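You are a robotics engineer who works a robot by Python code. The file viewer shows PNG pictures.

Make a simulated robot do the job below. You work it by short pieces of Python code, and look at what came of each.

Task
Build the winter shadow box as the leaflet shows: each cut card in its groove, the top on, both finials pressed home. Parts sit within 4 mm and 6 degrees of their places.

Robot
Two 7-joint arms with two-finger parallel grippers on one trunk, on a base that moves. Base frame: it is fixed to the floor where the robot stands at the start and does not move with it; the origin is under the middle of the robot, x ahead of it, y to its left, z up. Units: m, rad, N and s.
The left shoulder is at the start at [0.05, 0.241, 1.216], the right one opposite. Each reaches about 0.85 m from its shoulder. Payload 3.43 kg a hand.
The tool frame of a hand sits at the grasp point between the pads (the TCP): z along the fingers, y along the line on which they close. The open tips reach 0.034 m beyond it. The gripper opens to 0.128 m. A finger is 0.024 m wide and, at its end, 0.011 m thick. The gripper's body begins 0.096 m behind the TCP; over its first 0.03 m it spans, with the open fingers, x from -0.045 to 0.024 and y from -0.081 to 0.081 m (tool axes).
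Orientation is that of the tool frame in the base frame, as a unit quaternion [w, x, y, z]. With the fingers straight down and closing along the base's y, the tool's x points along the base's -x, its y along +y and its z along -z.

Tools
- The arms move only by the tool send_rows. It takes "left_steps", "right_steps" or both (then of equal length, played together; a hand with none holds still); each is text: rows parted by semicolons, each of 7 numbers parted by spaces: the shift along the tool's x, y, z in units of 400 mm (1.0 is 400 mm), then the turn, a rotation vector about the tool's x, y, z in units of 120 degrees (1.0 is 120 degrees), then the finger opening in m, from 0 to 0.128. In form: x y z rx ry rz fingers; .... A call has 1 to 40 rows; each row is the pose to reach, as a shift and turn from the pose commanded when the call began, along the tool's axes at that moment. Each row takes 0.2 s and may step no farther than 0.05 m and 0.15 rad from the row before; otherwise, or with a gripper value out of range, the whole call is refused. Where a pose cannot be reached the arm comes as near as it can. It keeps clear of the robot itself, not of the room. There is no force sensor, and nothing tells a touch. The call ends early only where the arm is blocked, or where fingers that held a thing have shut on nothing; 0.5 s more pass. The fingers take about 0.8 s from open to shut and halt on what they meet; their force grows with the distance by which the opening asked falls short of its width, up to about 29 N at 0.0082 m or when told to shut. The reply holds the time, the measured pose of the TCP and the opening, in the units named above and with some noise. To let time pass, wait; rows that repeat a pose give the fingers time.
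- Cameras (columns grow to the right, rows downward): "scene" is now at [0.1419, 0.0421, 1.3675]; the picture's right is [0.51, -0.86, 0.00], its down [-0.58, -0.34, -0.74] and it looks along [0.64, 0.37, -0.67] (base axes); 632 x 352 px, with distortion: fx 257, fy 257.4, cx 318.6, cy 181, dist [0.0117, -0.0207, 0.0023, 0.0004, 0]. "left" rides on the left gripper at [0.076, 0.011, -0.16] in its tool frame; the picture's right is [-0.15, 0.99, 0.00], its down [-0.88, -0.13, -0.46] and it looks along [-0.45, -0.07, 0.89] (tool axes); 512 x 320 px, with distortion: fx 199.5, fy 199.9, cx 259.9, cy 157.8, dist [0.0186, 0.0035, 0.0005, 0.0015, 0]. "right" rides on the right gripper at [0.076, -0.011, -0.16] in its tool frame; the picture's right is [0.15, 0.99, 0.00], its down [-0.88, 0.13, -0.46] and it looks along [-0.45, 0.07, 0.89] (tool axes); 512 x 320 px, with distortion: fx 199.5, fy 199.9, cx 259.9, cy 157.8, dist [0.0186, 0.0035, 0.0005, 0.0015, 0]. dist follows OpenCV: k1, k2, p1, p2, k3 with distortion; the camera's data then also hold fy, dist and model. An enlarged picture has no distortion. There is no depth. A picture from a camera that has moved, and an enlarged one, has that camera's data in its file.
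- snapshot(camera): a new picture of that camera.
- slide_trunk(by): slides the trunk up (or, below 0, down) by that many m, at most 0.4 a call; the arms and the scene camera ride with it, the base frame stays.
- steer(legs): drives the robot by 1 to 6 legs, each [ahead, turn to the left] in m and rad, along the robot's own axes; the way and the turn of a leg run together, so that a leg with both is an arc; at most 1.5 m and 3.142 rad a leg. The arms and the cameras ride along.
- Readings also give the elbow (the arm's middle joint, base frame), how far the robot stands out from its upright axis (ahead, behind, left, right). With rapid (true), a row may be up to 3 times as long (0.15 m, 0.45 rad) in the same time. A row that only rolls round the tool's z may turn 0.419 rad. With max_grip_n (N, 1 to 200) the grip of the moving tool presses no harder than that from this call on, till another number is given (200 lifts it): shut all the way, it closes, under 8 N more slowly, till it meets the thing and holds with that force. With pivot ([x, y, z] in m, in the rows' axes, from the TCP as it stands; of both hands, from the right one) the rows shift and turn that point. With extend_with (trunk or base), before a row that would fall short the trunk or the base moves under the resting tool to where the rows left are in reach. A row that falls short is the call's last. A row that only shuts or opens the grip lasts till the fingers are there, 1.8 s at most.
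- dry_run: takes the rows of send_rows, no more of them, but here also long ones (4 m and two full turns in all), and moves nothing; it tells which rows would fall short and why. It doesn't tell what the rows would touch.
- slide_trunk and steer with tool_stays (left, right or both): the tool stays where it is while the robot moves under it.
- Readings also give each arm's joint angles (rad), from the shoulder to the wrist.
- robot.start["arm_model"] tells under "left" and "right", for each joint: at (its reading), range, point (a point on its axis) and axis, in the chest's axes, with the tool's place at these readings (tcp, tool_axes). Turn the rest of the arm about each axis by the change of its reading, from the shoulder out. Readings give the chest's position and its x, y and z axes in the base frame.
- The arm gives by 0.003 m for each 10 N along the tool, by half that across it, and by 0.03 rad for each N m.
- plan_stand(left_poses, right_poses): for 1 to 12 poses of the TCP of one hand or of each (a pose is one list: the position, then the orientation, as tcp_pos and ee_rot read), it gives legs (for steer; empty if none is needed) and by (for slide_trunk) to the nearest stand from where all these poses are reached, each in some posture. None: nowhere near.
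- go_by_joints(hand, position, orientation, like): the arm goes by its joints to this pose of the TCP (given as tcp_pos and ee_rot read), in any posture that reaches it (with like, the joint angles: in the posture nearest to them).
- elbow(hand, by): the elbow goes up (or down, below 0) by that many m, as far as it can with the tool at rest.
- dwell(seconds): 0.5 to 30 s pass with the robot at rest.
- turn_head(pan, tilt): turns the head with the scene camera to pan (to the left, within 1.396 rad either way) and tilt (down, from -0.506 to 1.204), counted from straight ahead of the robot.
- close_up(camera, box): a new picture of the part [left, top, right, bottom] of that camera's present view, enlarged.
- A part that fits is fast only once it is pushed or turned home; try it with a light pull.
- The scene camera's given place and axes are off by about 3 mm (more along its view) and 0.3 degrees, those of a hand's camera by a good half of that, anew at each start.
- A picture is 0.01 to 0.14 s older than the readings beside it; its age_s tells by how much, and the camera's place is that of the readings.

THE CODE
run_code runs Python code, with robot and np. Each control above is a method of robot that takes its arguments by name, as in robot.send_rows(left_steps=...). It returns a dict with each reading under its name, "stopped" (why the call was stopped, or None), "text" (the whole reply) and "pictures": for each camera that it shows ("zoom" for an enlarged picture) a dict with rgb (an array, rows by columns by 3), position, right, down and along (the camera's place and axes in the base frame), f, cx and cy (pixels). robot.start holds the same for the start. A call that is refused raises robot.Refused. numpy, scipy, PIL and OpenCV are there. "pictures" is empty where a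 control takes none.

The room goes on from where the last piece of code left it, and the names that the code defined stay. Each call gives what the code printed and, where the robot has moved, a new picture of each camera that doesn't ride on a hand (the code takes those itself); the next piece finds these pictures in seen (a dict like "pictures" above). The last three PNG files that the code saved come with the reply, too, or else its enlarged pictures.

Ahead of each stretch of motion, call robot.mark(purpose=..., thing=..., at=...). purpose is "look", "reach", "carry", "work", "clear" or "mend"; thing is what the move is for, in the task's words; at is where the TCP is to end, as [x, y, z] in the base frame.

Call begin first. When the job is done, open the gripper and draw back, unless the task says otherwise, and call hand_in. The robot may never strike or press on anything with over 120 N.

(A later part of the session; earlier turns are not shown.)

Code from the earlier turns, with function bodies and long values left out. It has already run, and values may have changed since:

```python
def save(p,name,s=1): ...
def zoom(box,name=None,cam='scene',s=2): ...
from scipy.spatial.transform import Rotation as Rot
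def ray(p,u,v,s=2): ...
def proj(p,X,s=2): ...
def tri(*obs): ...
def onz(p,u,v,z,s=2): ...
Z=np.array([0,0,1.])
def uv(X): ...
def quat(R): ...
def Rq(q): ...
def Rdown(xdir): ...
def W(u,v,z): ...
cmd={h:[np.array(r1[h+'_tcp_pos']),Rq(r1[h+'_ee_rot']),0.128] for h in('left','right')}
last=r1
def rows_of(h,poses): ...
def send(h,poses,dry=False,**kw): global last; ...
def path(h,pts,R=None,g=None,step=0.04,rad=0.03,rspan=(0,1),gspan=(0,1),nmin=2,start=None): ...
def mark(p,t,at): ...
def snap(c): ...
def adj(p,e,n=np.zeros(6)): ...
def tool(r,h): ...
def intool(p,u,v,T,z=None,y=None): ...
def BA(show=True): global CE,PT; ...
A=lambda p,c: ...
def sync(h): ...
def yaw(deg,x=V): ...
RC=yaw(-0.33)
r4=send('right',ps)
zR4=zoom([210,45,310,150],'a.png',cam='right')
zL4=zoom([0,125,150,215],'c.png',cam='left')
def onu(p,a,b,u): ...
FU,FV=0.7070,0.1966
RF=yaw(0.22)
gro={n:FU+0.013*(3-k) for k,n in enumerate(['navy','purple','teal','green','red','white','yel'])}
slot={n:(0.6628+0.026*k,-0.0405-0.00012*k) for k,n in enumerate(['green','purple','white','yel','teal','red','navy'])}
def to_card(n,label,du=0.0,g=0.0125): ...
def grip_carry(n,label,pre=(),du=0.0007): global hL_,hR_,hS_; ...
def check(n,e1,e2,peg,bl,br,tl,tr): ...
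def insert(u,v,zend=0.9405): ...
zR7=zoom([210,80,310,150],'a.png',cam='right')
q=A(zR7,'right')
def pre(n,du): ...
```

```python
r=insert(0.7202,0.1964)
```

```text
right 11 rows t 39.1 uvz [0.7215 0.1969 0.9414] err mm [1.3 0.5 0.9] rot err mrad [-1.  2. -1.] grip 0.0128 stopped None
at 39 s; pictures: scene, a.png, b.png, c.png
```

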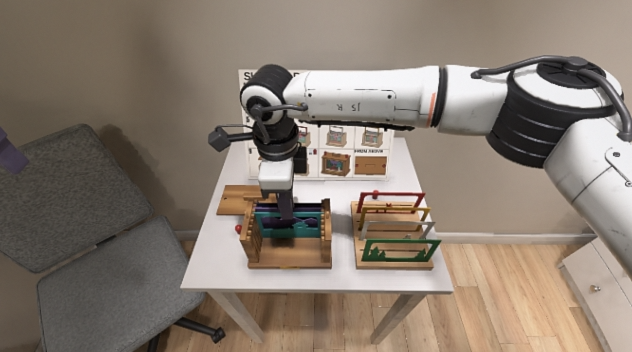

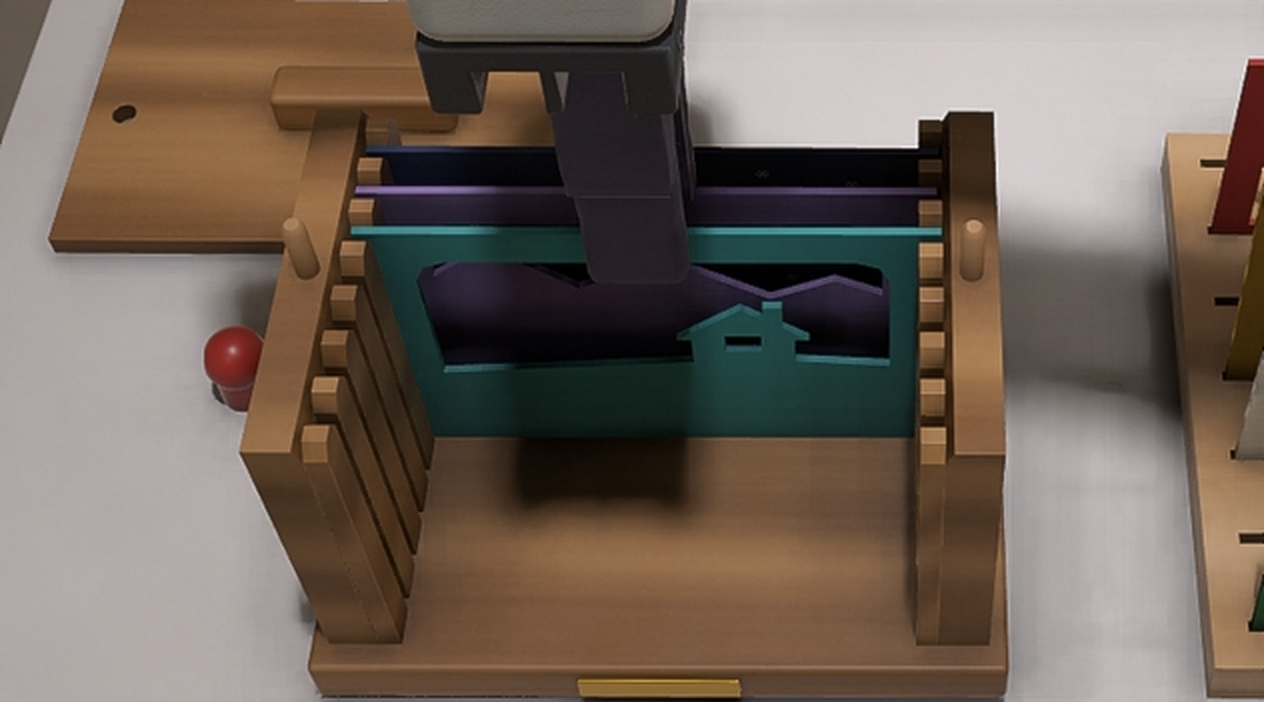

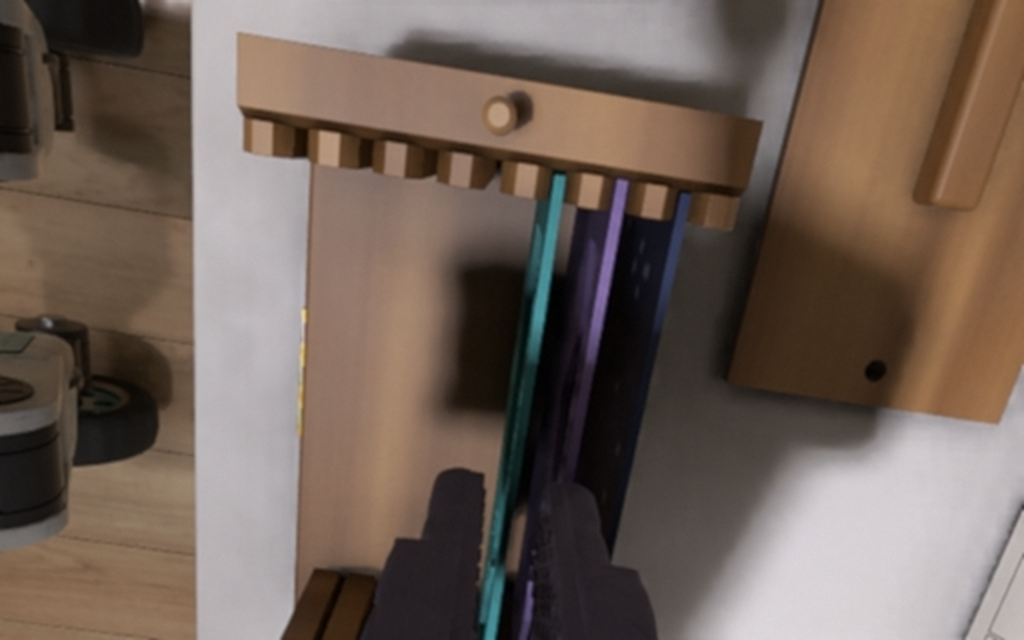

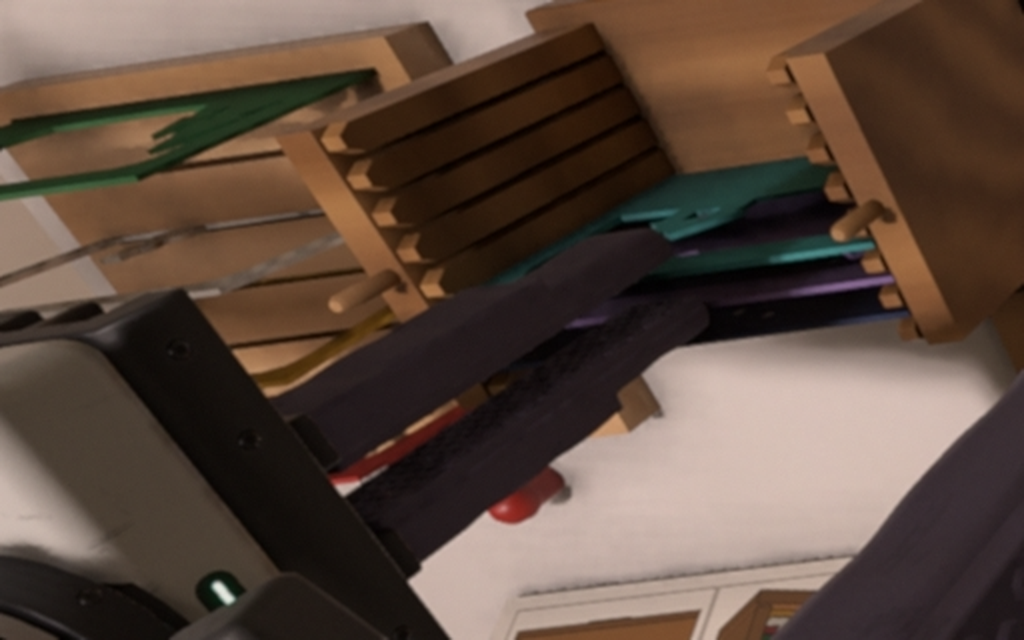

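```python
cmd['right'][0]=cmd['right'][0]+W(0.0006,0.0002,0.0005)
def fetch(n,label,zc=1.078):
    global hR_,hS_,hL_
    p=cmd['right'][0];u,v=slot[n];tg=W(u,v,0.9135)
    mark('reach',label,tg)
    ps=path('right',[p+Z*(0.99-p[2]),W(u,v,0.99),W(u,v,0.930)],RC,0.024,rad=0.04,rspan=(.2,.8),gspan=(.1,.4))
    rg=send('right',ps+[(W(u,v,0.921),RC,0.024),(tg,RC,0.024),(tg,RC,0.0)])
    off=v-uv(rg['right_tcp_pos'])[1];print('card offset v',off)
    if rg['stopped'] or abs(rg['right_tcp_pos'][2]-0.9135)>0.0035: zoom([210,80,310,150],'a.png',cam='right');return
    gu=gro[n];gv=FV-off
    mark('carry',label,W(gu,gv,0.9405))
    send('right',path('right',[W(u,v,zc),W(gu,gv,zc),W(gu,gv,1.043)],RF,0.0,rad=[0.05,0.03],rspan=(.3,.9)))
    hR_=zoom([205,35,315,165],'a.png',cam='right');hS_=zoom([228,175,345,255],'b.png');hL_=zoom([0,110,150,200],'c.png',cam='left')
fetch('green','green trees card',1.084)
```

```text
right 14 rows t 42.7 uvz [ 0.6598 -0.0414  0.913 ] err mm [-3.  -0.9 -0.5] rot err mrad [-1. -6. -1.] grip 0.001 stopped None
card offset v 0.0009172880679988032
right 14 rows t 46.0 uvz [0.7058 0.1951 1.0425] err mm [-1.2 -0.6 -0.5] rot err mrad [-1.  4. -1.] grip 0.001 stopped None
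at 46 s; pictures: scene, a.png, b.png, c.png
```

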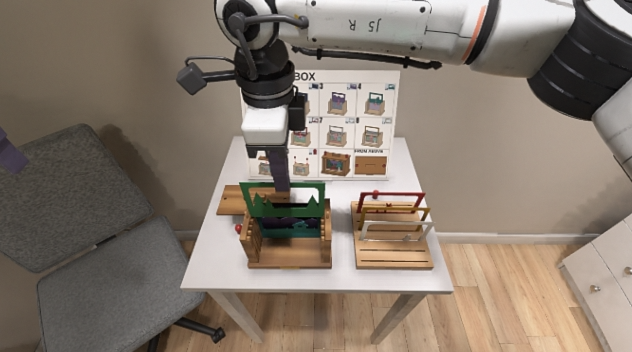

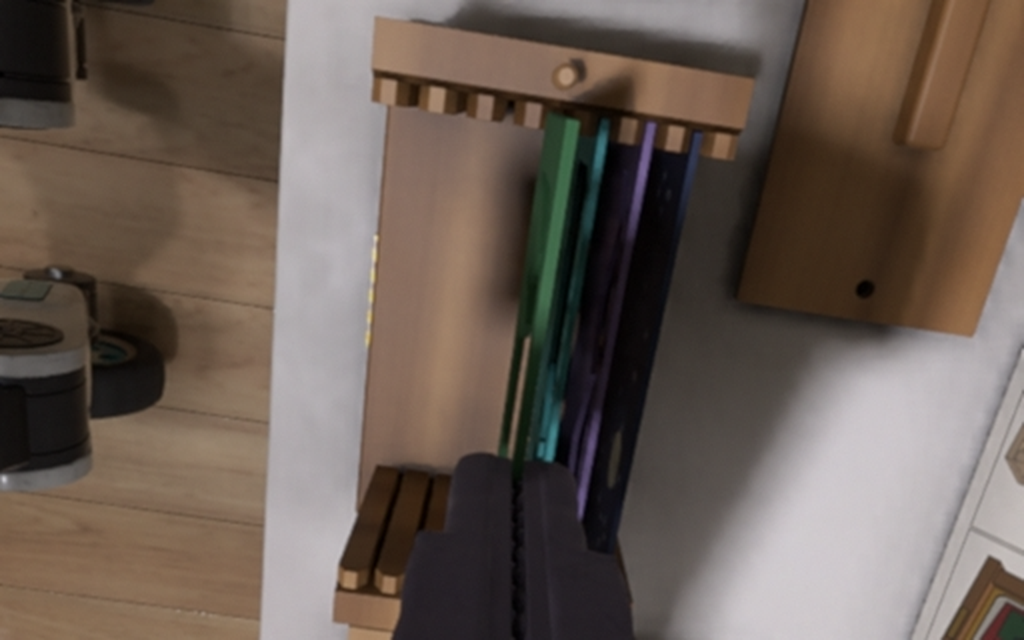

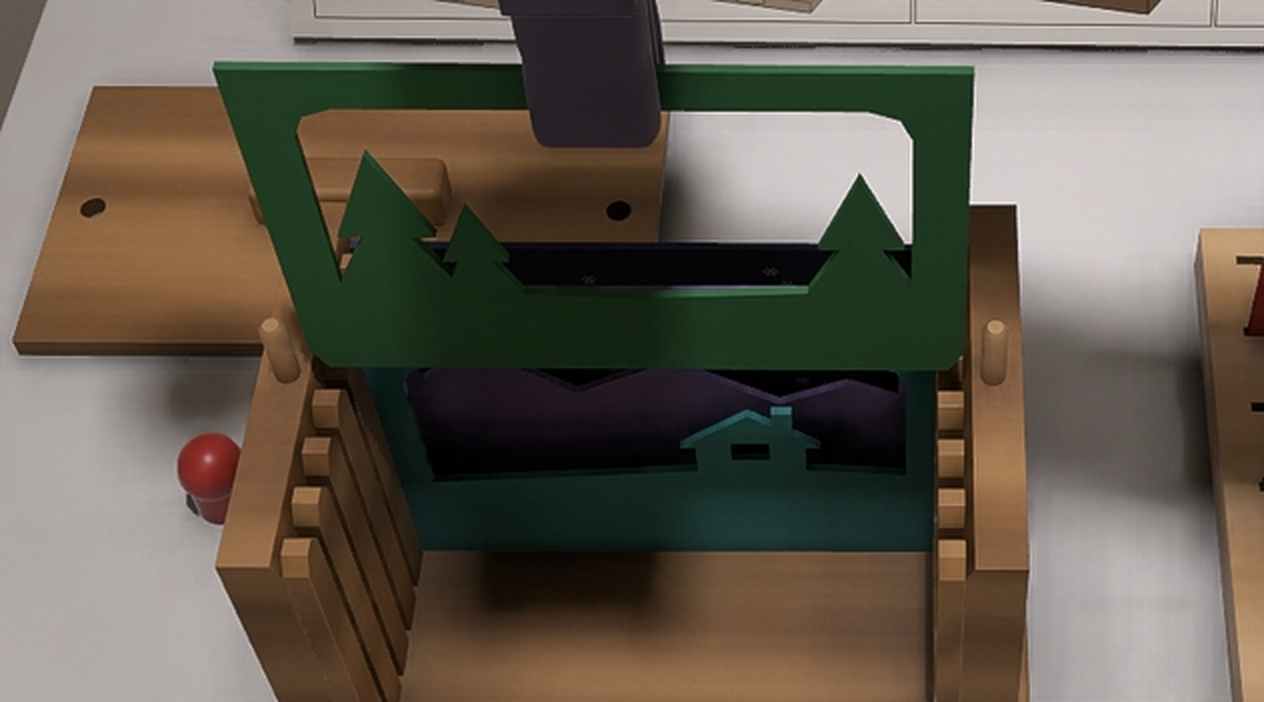

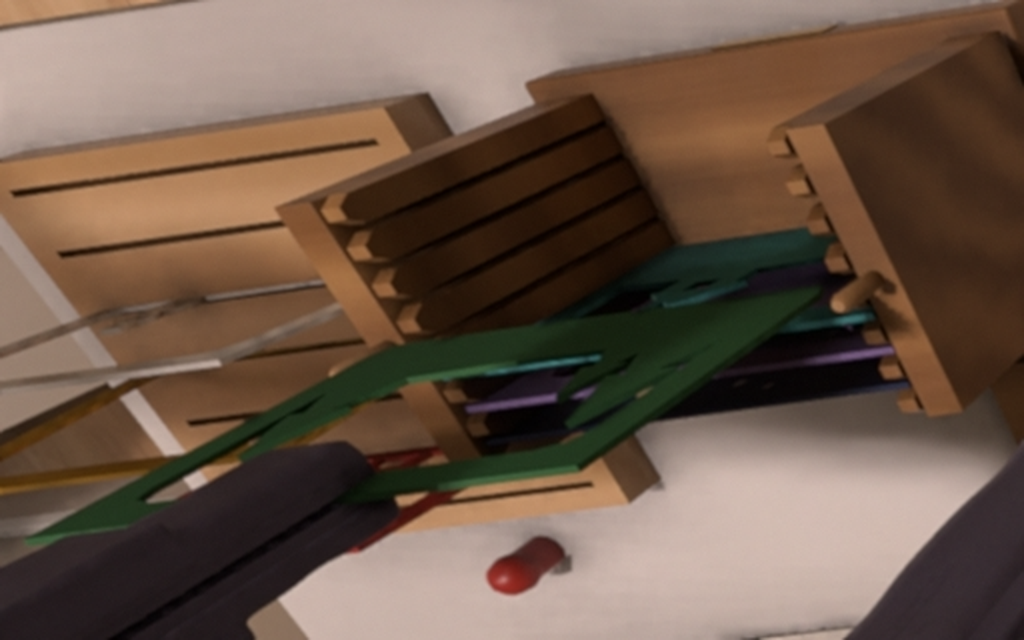

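```python
check('green',(544,135),(498,455),(566,74),(329,365),(948,370),(214,70),(974,74))
```

```text
edge-groove mm -1.8386195079856948 -1.4382817843975326 peg-ref mm [0.0744 0.0449 0.0461]
[[0.7044 0.2679 0.9139]
 [0.7044 0.1244 0.9133]
 [0.7046 0.2704 1.0184]
 [0.7046 0.1205 1.0184]]
bottom dv mm -0.47955266423260756 top dv -1.1307259523878344
at 46 s; pictures: none, as the robot has not moved
```

```python
r=insert(0.7078,0.1961)
```

```text
right 11 rows t 48.7 uvz [0.7069 0.1951 0.9404] err mm [-0.9 -1.  -0.1] rot err mrad [ 0.  3. -1.] grip 0.0129 stopped None
at 49 s; pictures: scene, a.png, b.png, c.png
```

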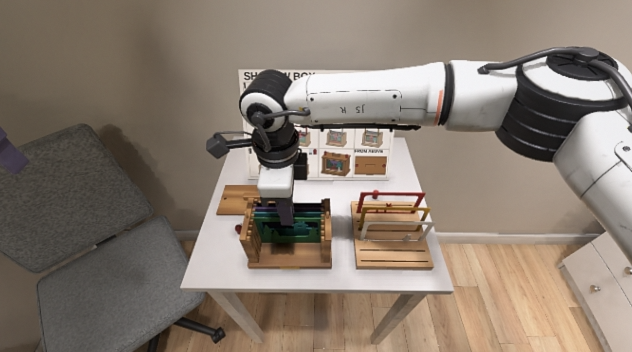

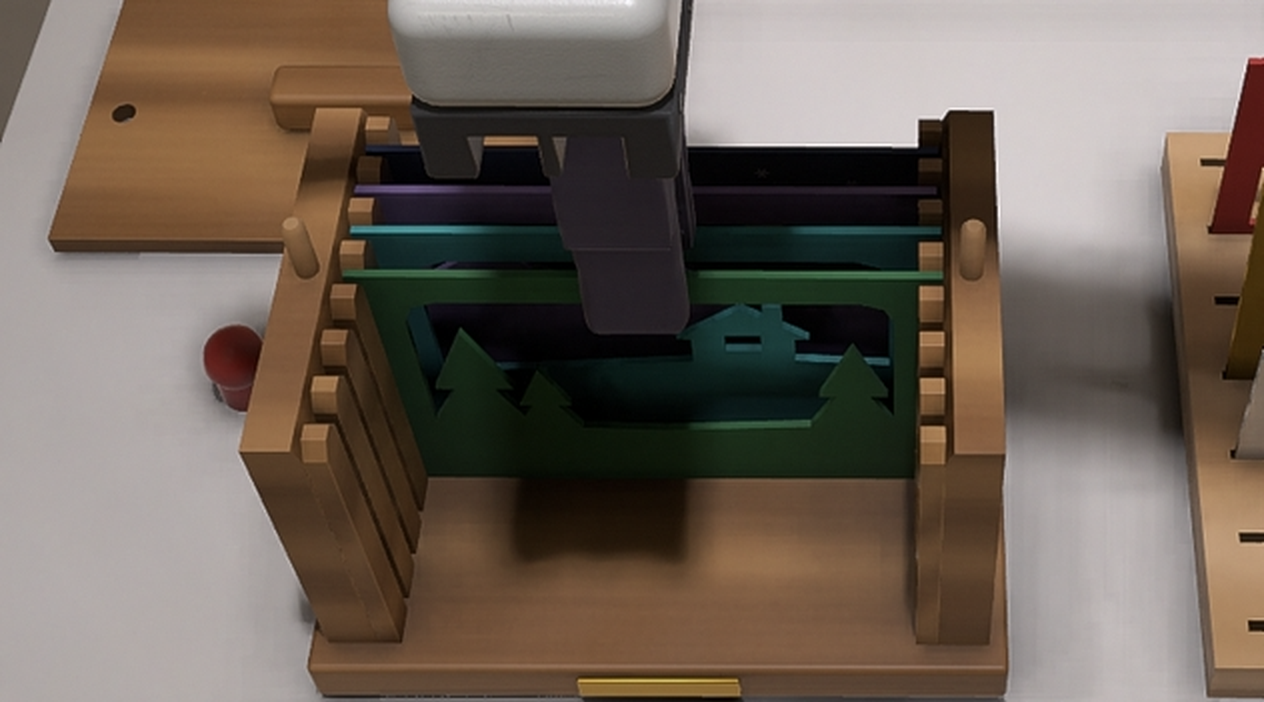

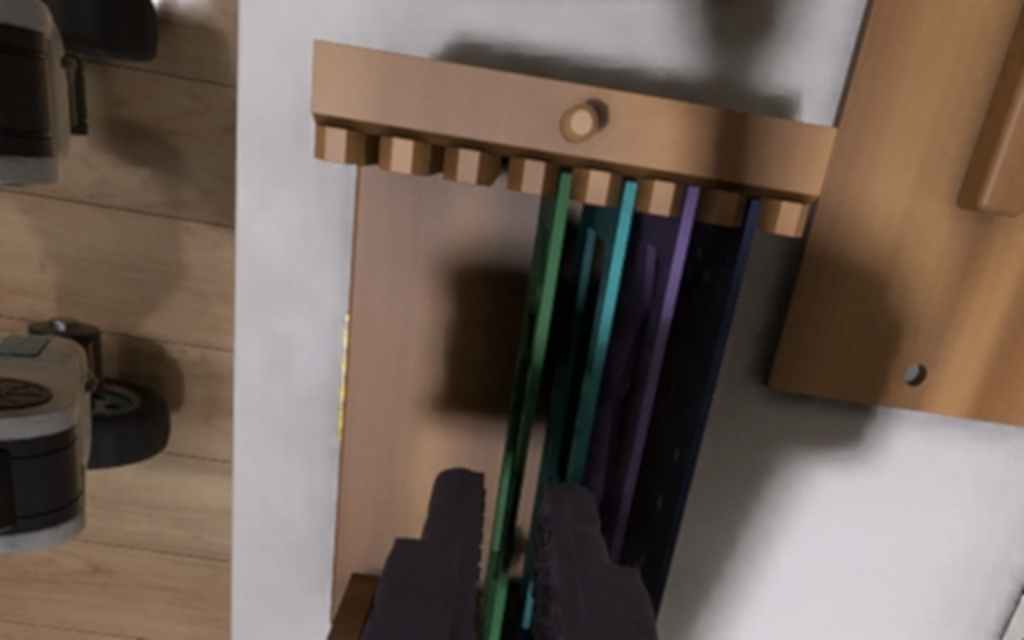

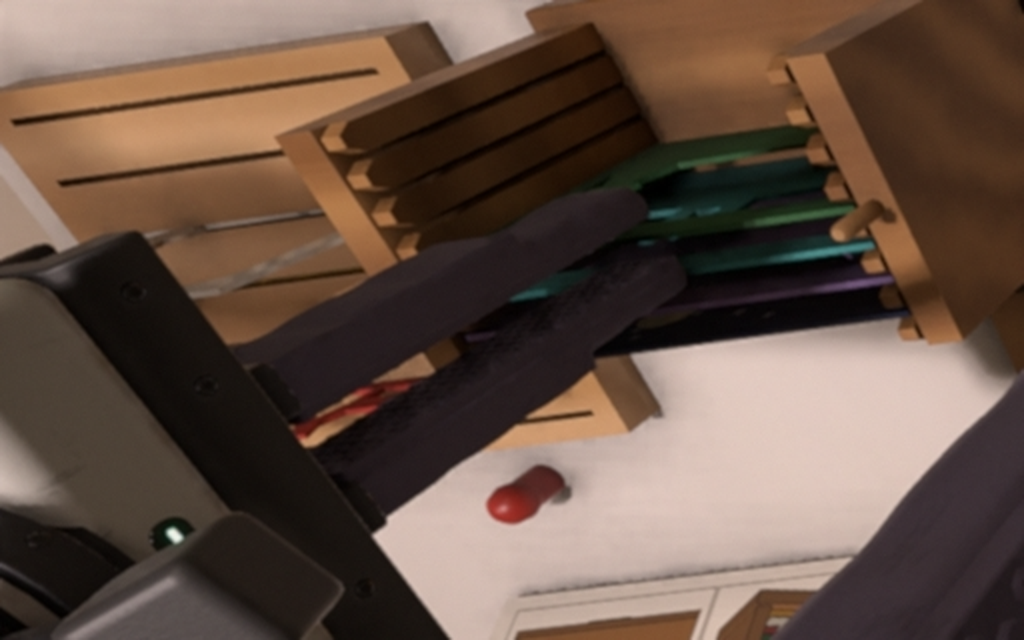

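```python
cmd['right'][0]=cmd['right'][0]+W(-0.0007,-0.0004,-0.0002)
fetch('red','red deer card',1.084)
```

```text
right 14 rows t 52.4 uvz [ 0.7938 -0.0421  0.9128] err mm [ 1.  -1.  -0.7] rot err mrad [-2.  3. -1.] grip 0.0008 stopped None
card offset v 0.00104043915491598
right 14 rows t 55.6 uvz [0.6948 0.1955 1.0413] err mm [ 0.8 -0.1 -1.7] rot err mrad [ 0.  3. -3.] grip 0.0008 stopped None
at 56 s; pictures: scene, a.png, b.png, c.png
```

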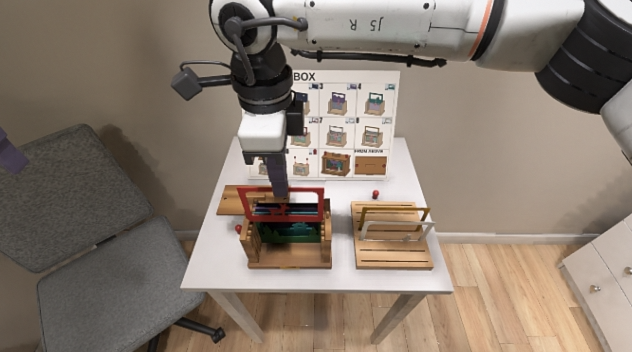

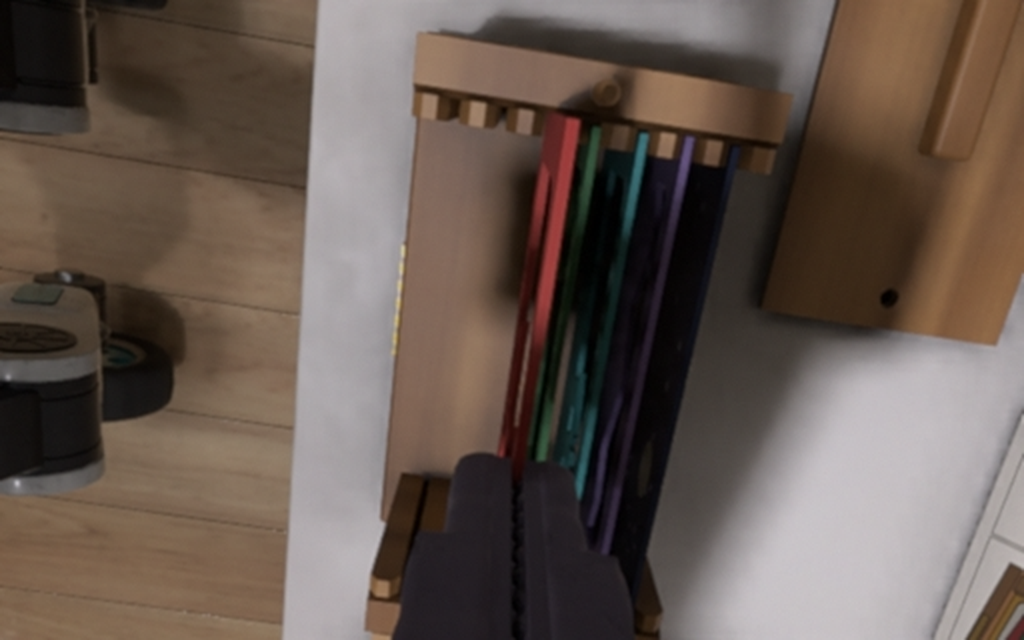

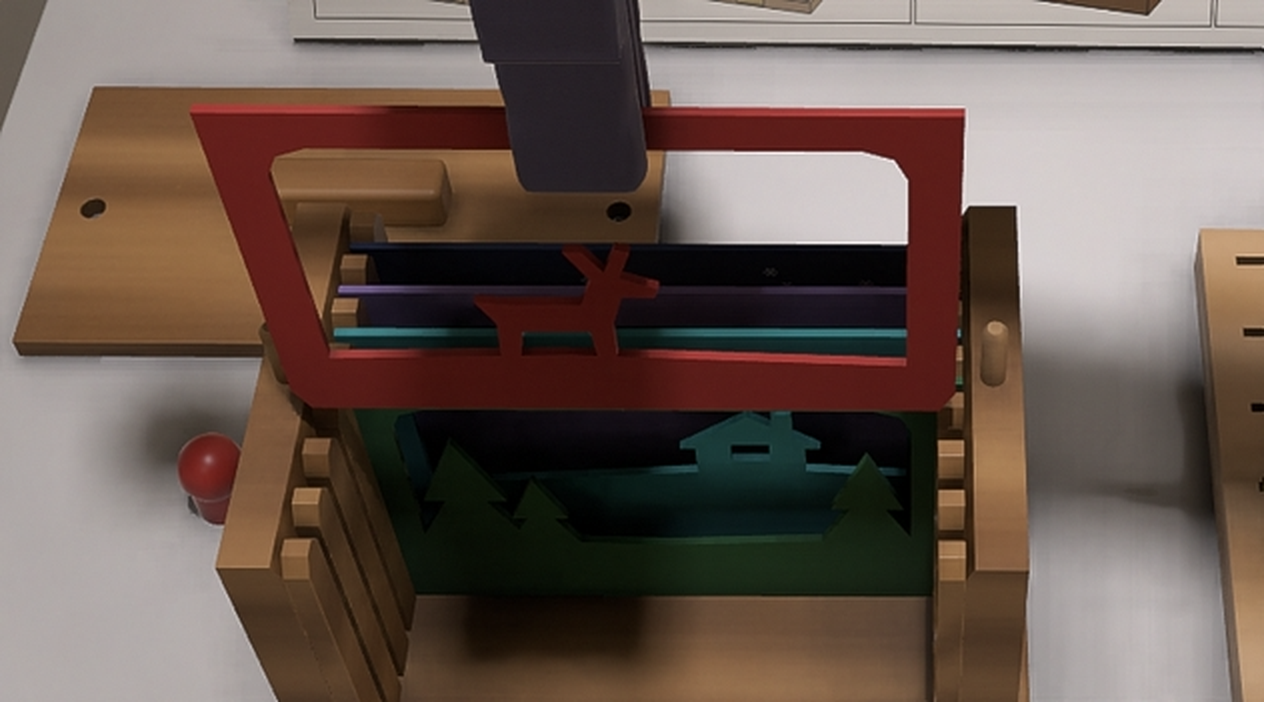

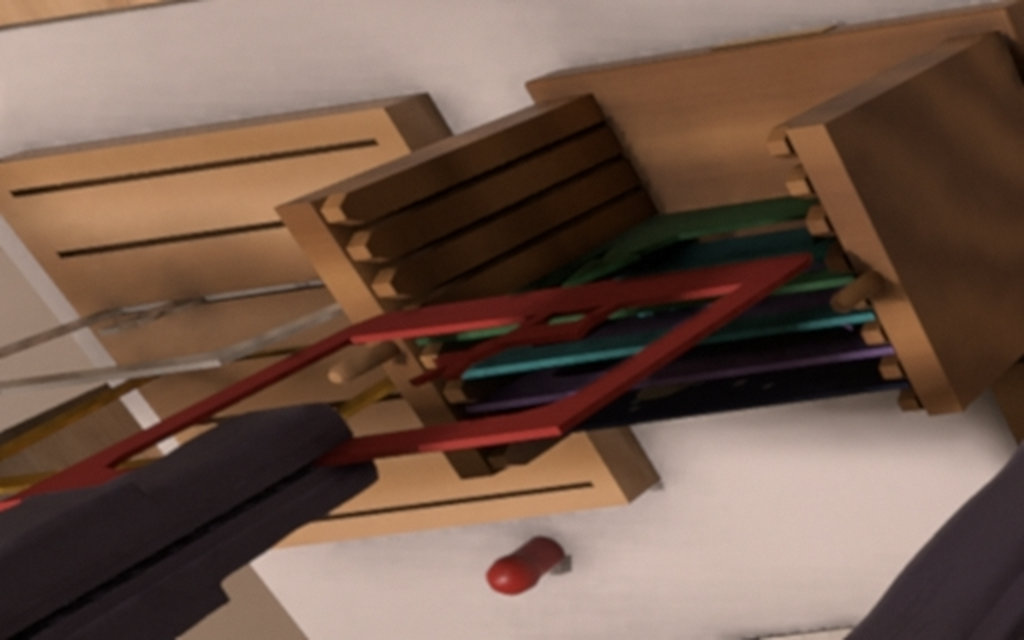

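```python
check('red',(544,135),(499,455),(607,92),(309,406),(939,411),(191,113),(964,117))
Tc=tool(r4,'right');Mc=np.stack([zR4[k] for k in('right','down','along')],1)
CAM={'right':(Tc[1].T@(zR4['position']-Tc[0]),Tc[1].T@Mc)}
Tc=tool(r4,'left');Mc=np.stack([zL4[k] for k in('right','down','along')],1);CAM['left']=(Tc[1].T@(zL4['position']-Tc[0]),Tc[1].T@Mc)
def tcp_from(p,h):
    M=np.stack([p[k] for k in('right','down','along')],1);R=Rot.from_matrix(M@CAM[h][1].T).as_matrix();return p['position']-R@CAM[h][0],R
print(uv(tcp_from(hR_,'right')[0]))
t=zoom([205,35,315,165],'a.png',cam='right');print(uv(tcp_from(t,'right')[0]));zoom([228,175,345,255],'b.png');print(last['text'])
```

```text
edge-groove mm 2.177635073673412 3.0254904315635267 peg-ref mm [ 1.7896 -0.3131  0.0461]
[[0.6958 0.2719 0.91  ]
 [0.6958 0.1265 0.9094]
 [0.6936 0.2727 1.0185]
 [0.6936 0.1227 1.0186]]
bottom dv mm 2.637070074681447 top dv 1.1303794355050634
[0.697  0.1964 1.0426]
[0.697  0.1964 1.0426]
time: 55.6
left_tcp_pos: [0.4317, 0.7494, 1.1598]
left_ee_rot: [0.0, -0.154, 0.988, 0.0]
left_grip_width: 0.1283
left_joint angles: [-0.098, 2.051, 0.281, 1.723, 2.07, -1.651, 0.265]
left_elbow: [0.1334, 0.7211, 1.3605]
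right_tcp_pos: [0.6039, 0.3954, 1.0413]
right_ee_rot: [-0.001, 0.591, 0.807, -0.001]
right_grip_width: 0.0008
right_joint angles: [1.805, 0.017, -1.662, 1.401, -1.323, 1.527, -0.201]
right_elbow: [0.6154, 0.0963, 1.2861]
right joints allow a turn about the tool's z of: [3.316, -2.793]
trunk travel left (down, up): [-0.387, 0.014]
robot x, y, heading: [0.2133, 0.2037, 0.312]
stands out: [0.497, 0.28, 0.581, 0.294]
chest position: [0.2125, 0.205, 1.2154]
chest axes: [[0.9522, 0.3055, 0.0], [-0.3055, 0.9522, -0.0001], [0.0, 0.0001, 1.0]]
head pan, tilt: [-0.002, 0.852]
at 56 s; pictures: a.png, b.png
```

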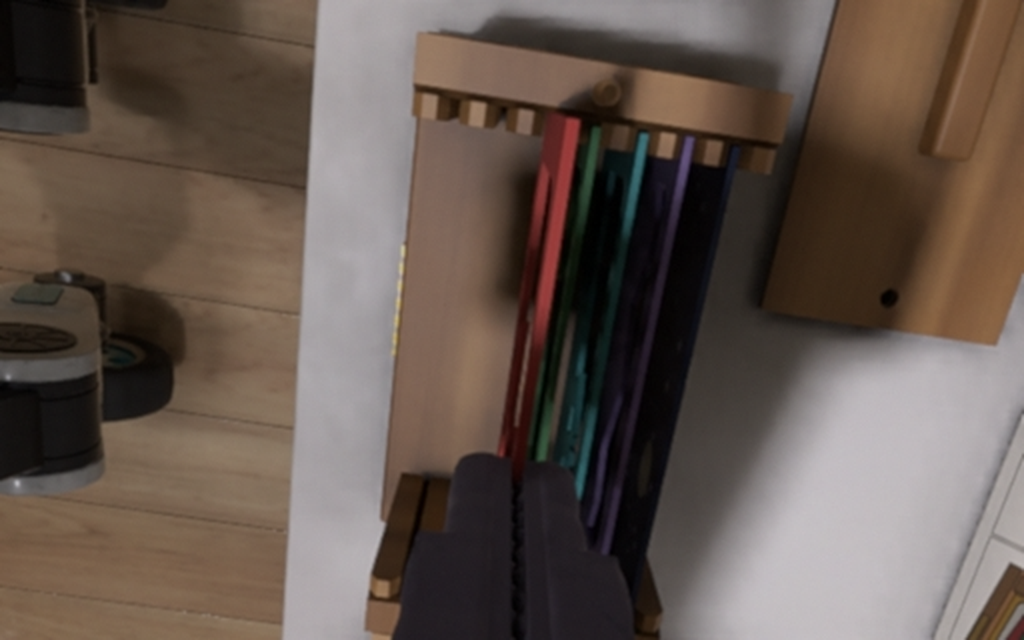

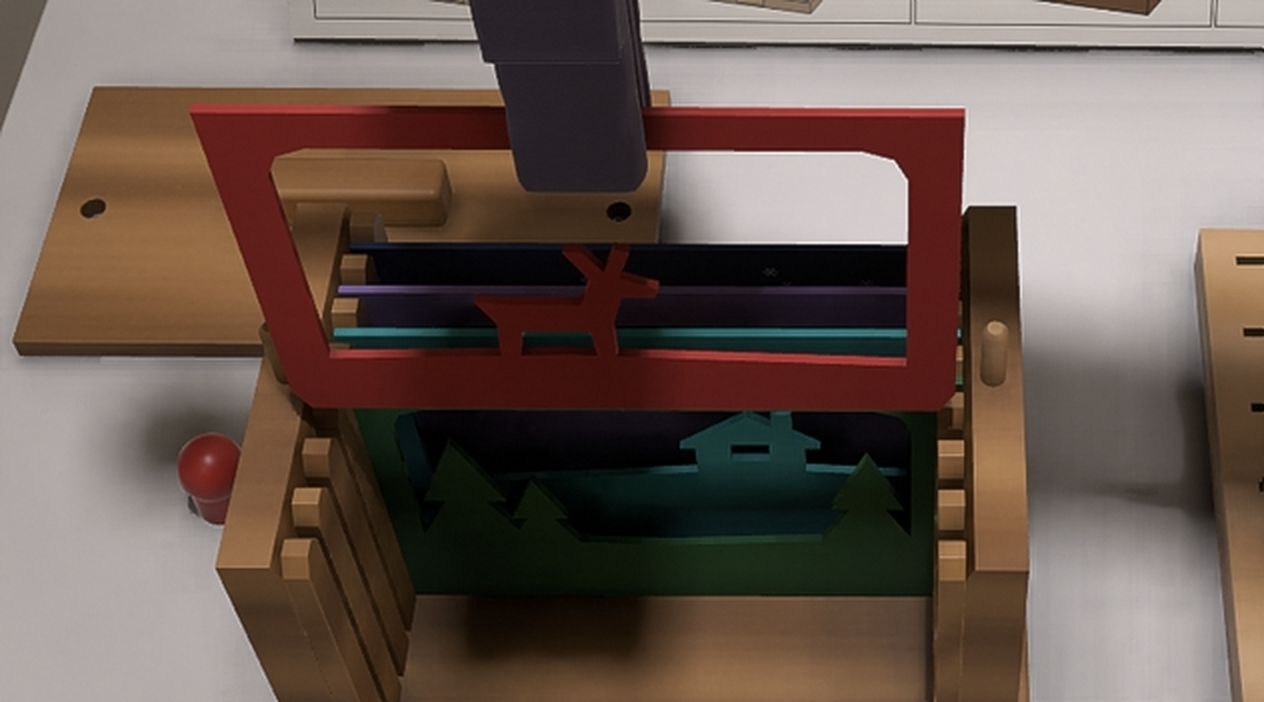

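```python
r=insert(0.6936,0.1940)
```

```text
right 11 rows t 58.5 uvz [0.6933 0.1948 0.9406] err mm [-0.3  0.8  0.1] rot err mrad [ 2.  1. -3.] grip 0.0131 stopped None
at 59 s; pictures: scene, a.png, b.png, c.png
```

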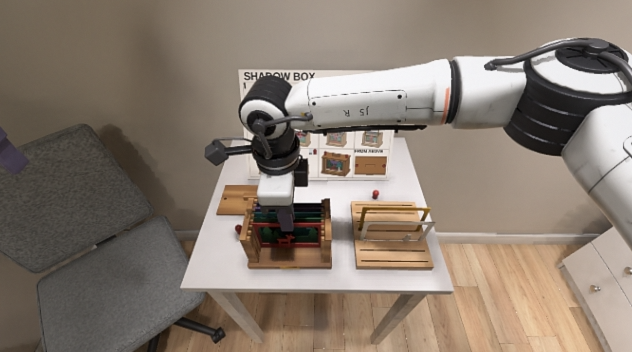

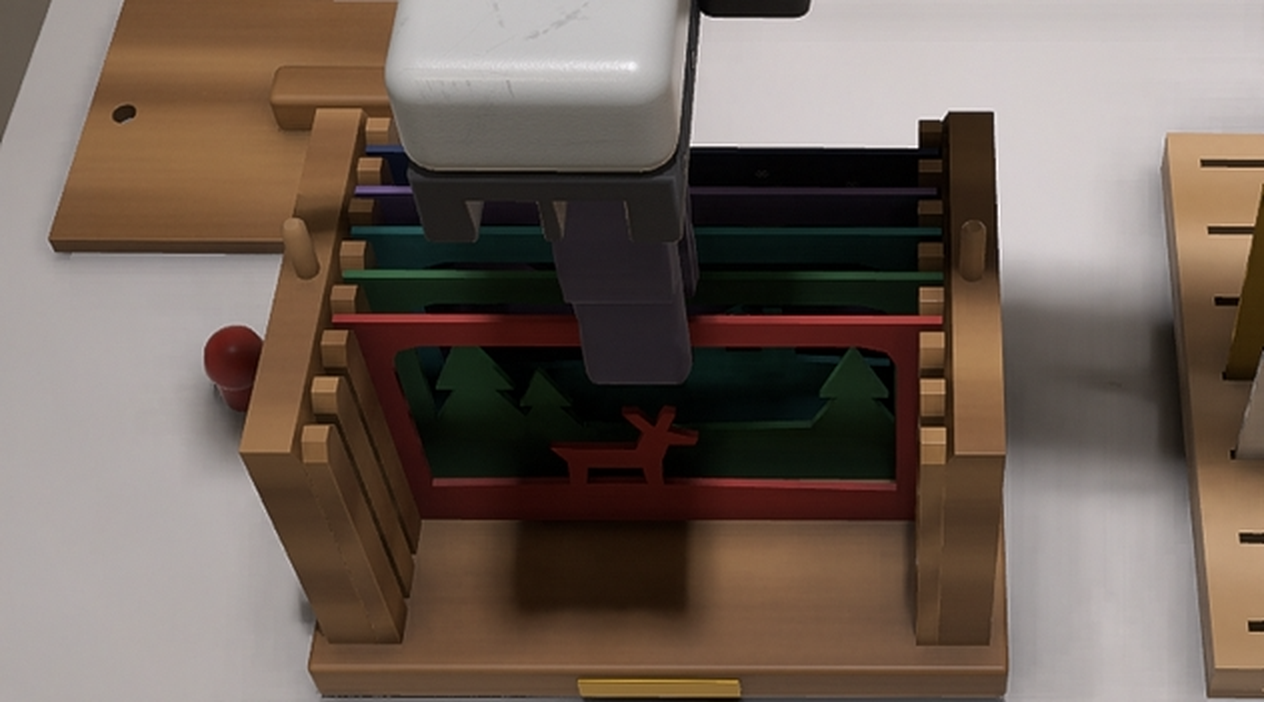

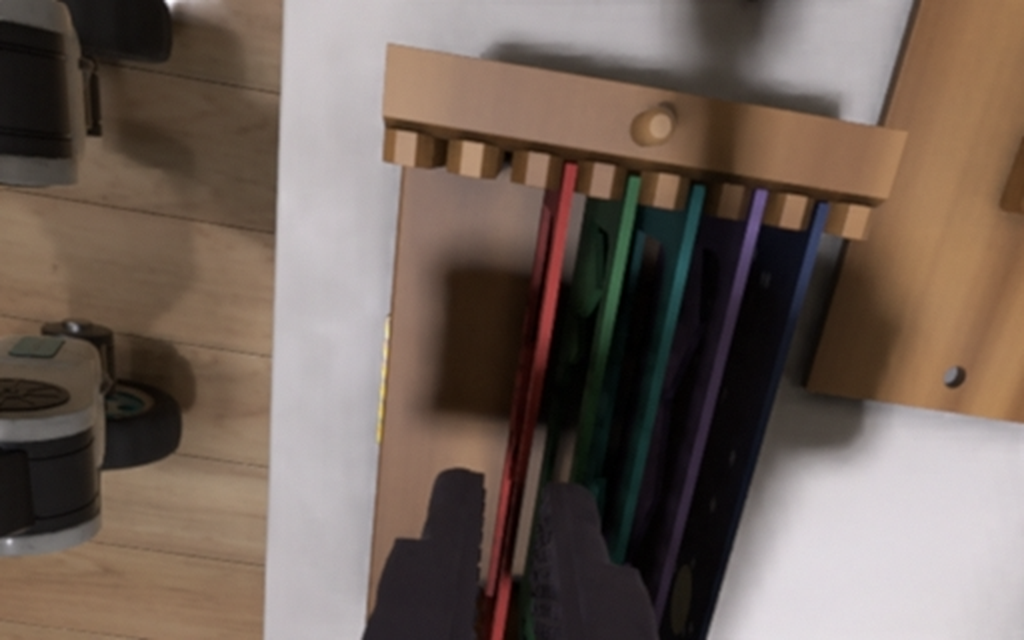

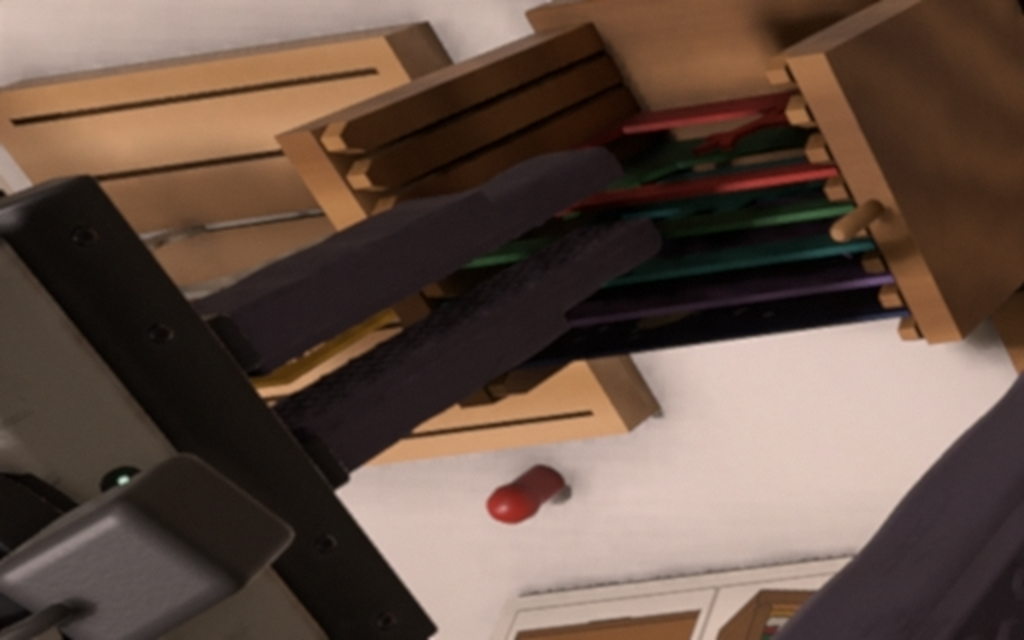

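```python
def fetch(n,label,zc=1.080):
    global hR_,hS_,hL_
    p=cmd['right'][0];u,v=slot[n];tg=W(u,v,0.9135)
    mark('reach',label,tg)
    ps=path('right',[p+Z*(0.99-p[2]),W(u,v,0.99),W(u,v,0.930)],RC,0.022,rad=0.04,rspan=(.2,.8),gspan=(.1,.4))
    rg=send('right',ps+[(W(u,v,0.921),RC,0.022),(tg,RC,0.022),(tg,RC,0.0)])
    if rg['stopped'] or abs(rg['right_tcp_pos'][2]-0.9135)>0.0035: zoom([210,80,310,150],'a.png',cam='right');return
    gu=gro[n];gv=FV-0.0008
    mark('carry',label,W(gu,gv,0.9405))
    send('right',path('right',[W(u,v,zc),W(gu,gv,zc),W(gu,gv,1.043)],RF,0.0,rad=[0.05,0.03],rspan=(.3,.9)))
    hR_=zoom([205,35,315,165],'a.png',cam='right');hS_=zoom([228,182,345,262],'b.png');hL_=zoom([0,110,150,200],'c.png',cam='left')
fetch('white','white snowman card')
```

```text
right 13 rows t 62.0 uvz [ 0.7144 -0.0414  0.9139] err mm [-0.4 -0.7  0.4] rot err mrad [-1.  2. -1.] grip 0.001 stopped None
right 13 rows t 65.0 uvz [0.6819 0.1954 1.0434] err mm [ 0.9 -0.4  0.4] rot err mrad [ 0.  0. -3.] grip 0.001 stopped None
at 65 s; pictures: scene, a.png, b.png, c.png
```

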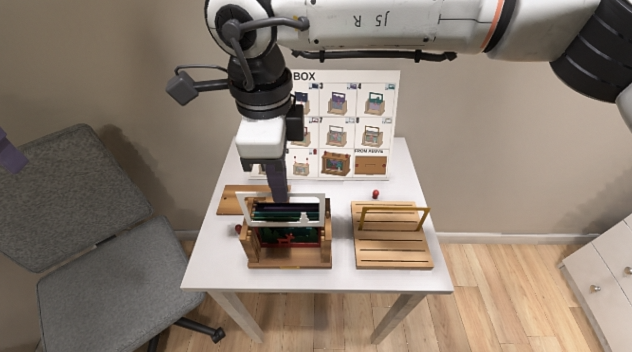

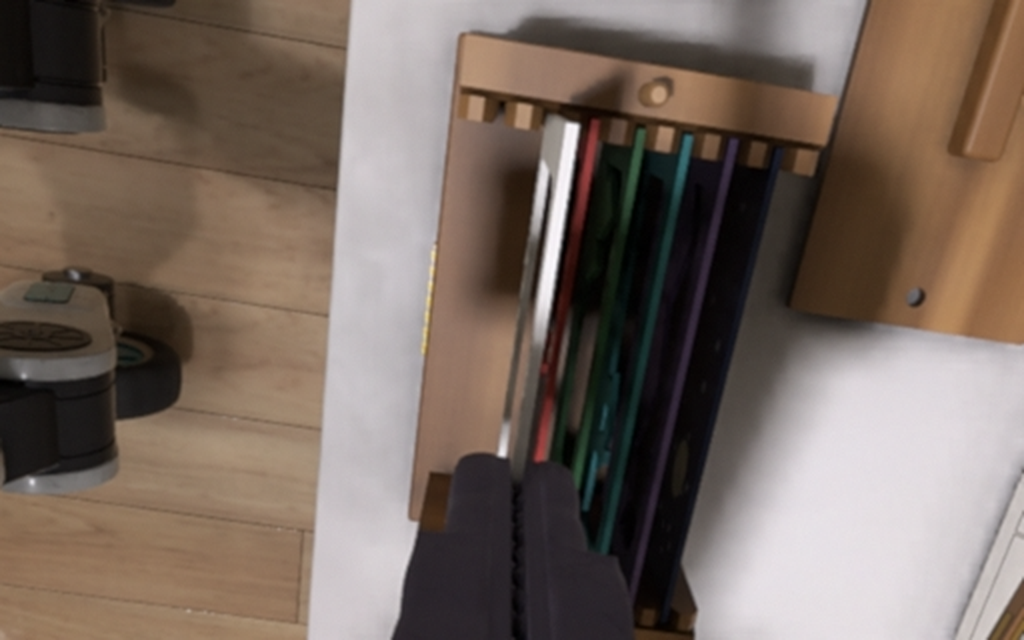

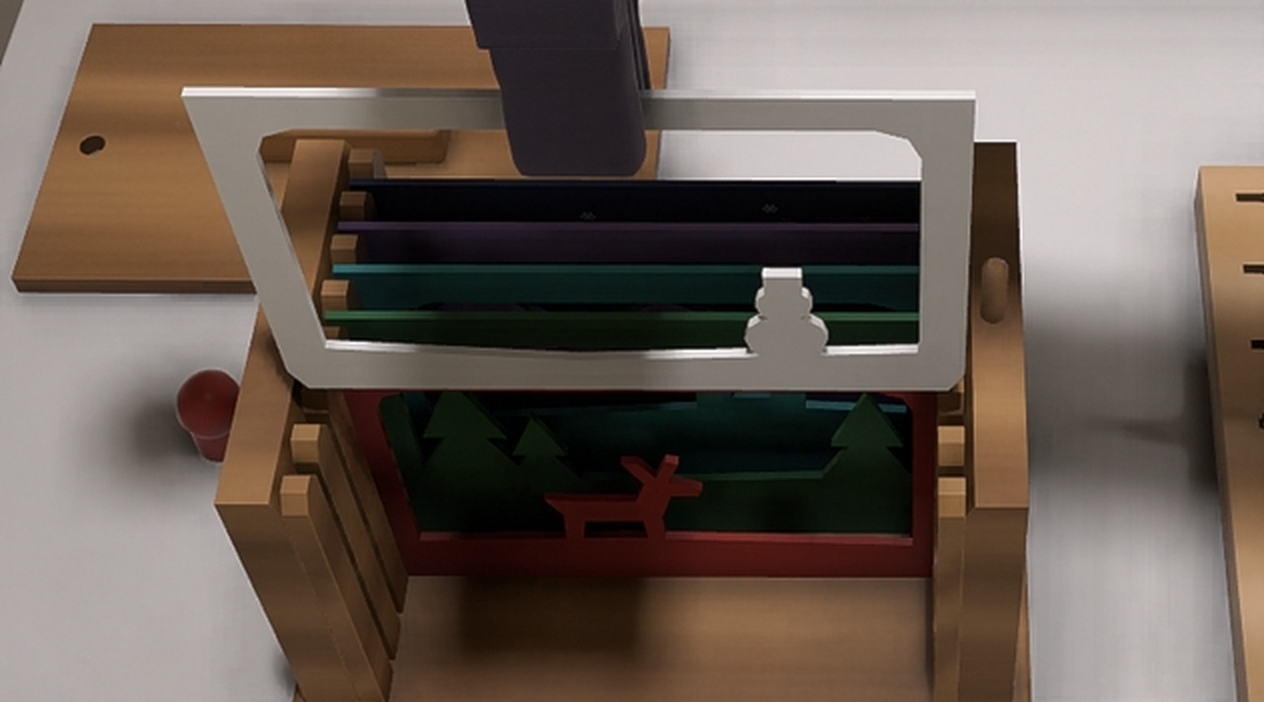

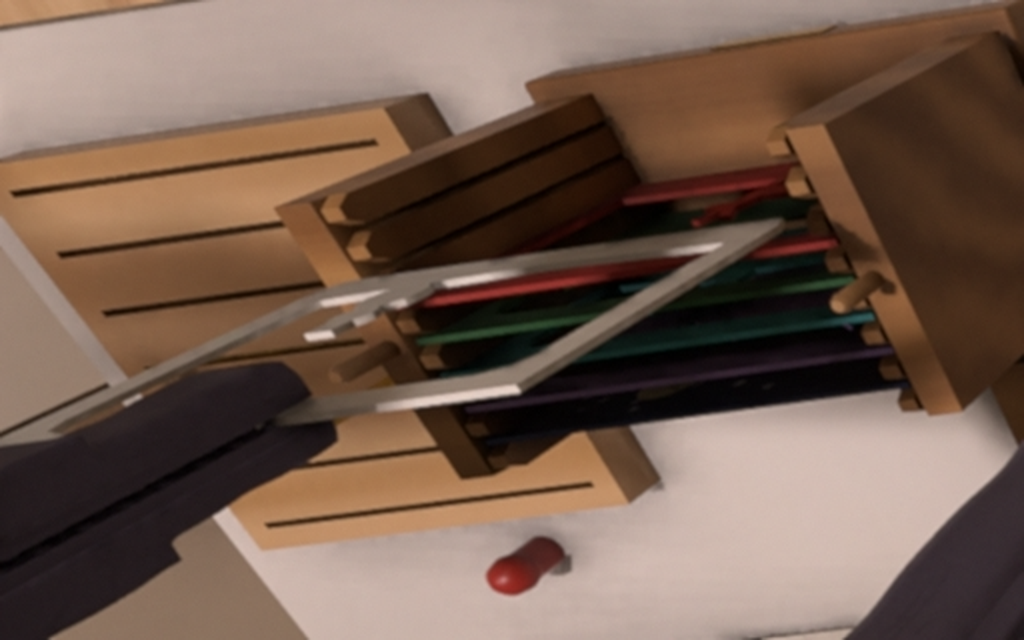

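```python
check('white',(544,135),(498,455),(659,93),(310,387),(948,391),(182,96),(975,100))
```

```text
edge-groove mm 1.6884589498237235 2.2887567902165618 peg-ref mm [1.2802 1.183  0.0461]
[[0.6821 0.2684 0.9131]
 [0.6821 0.1245 0.9129]
 [0.6807 0.271  1.02  ]
 [0.6807 0.1207 1.0201]]
bottom dv mm -0.18198259922863613 top dv -0.7431061190965593
at 65 s; pictures: none, as the robot has not moved
```

```python
r=insert(0.6805,0.1960)
```

```text
right 11 rows t 67.5 uvz [0.6799 0.1966 0.9403] err mm [-0.6  0.6 -0.2] rot err mrad [-1.  2.  2.] grip 0.0129 stopped None
at 68 s; pictures: scene, a.png, b.png, c.png
```

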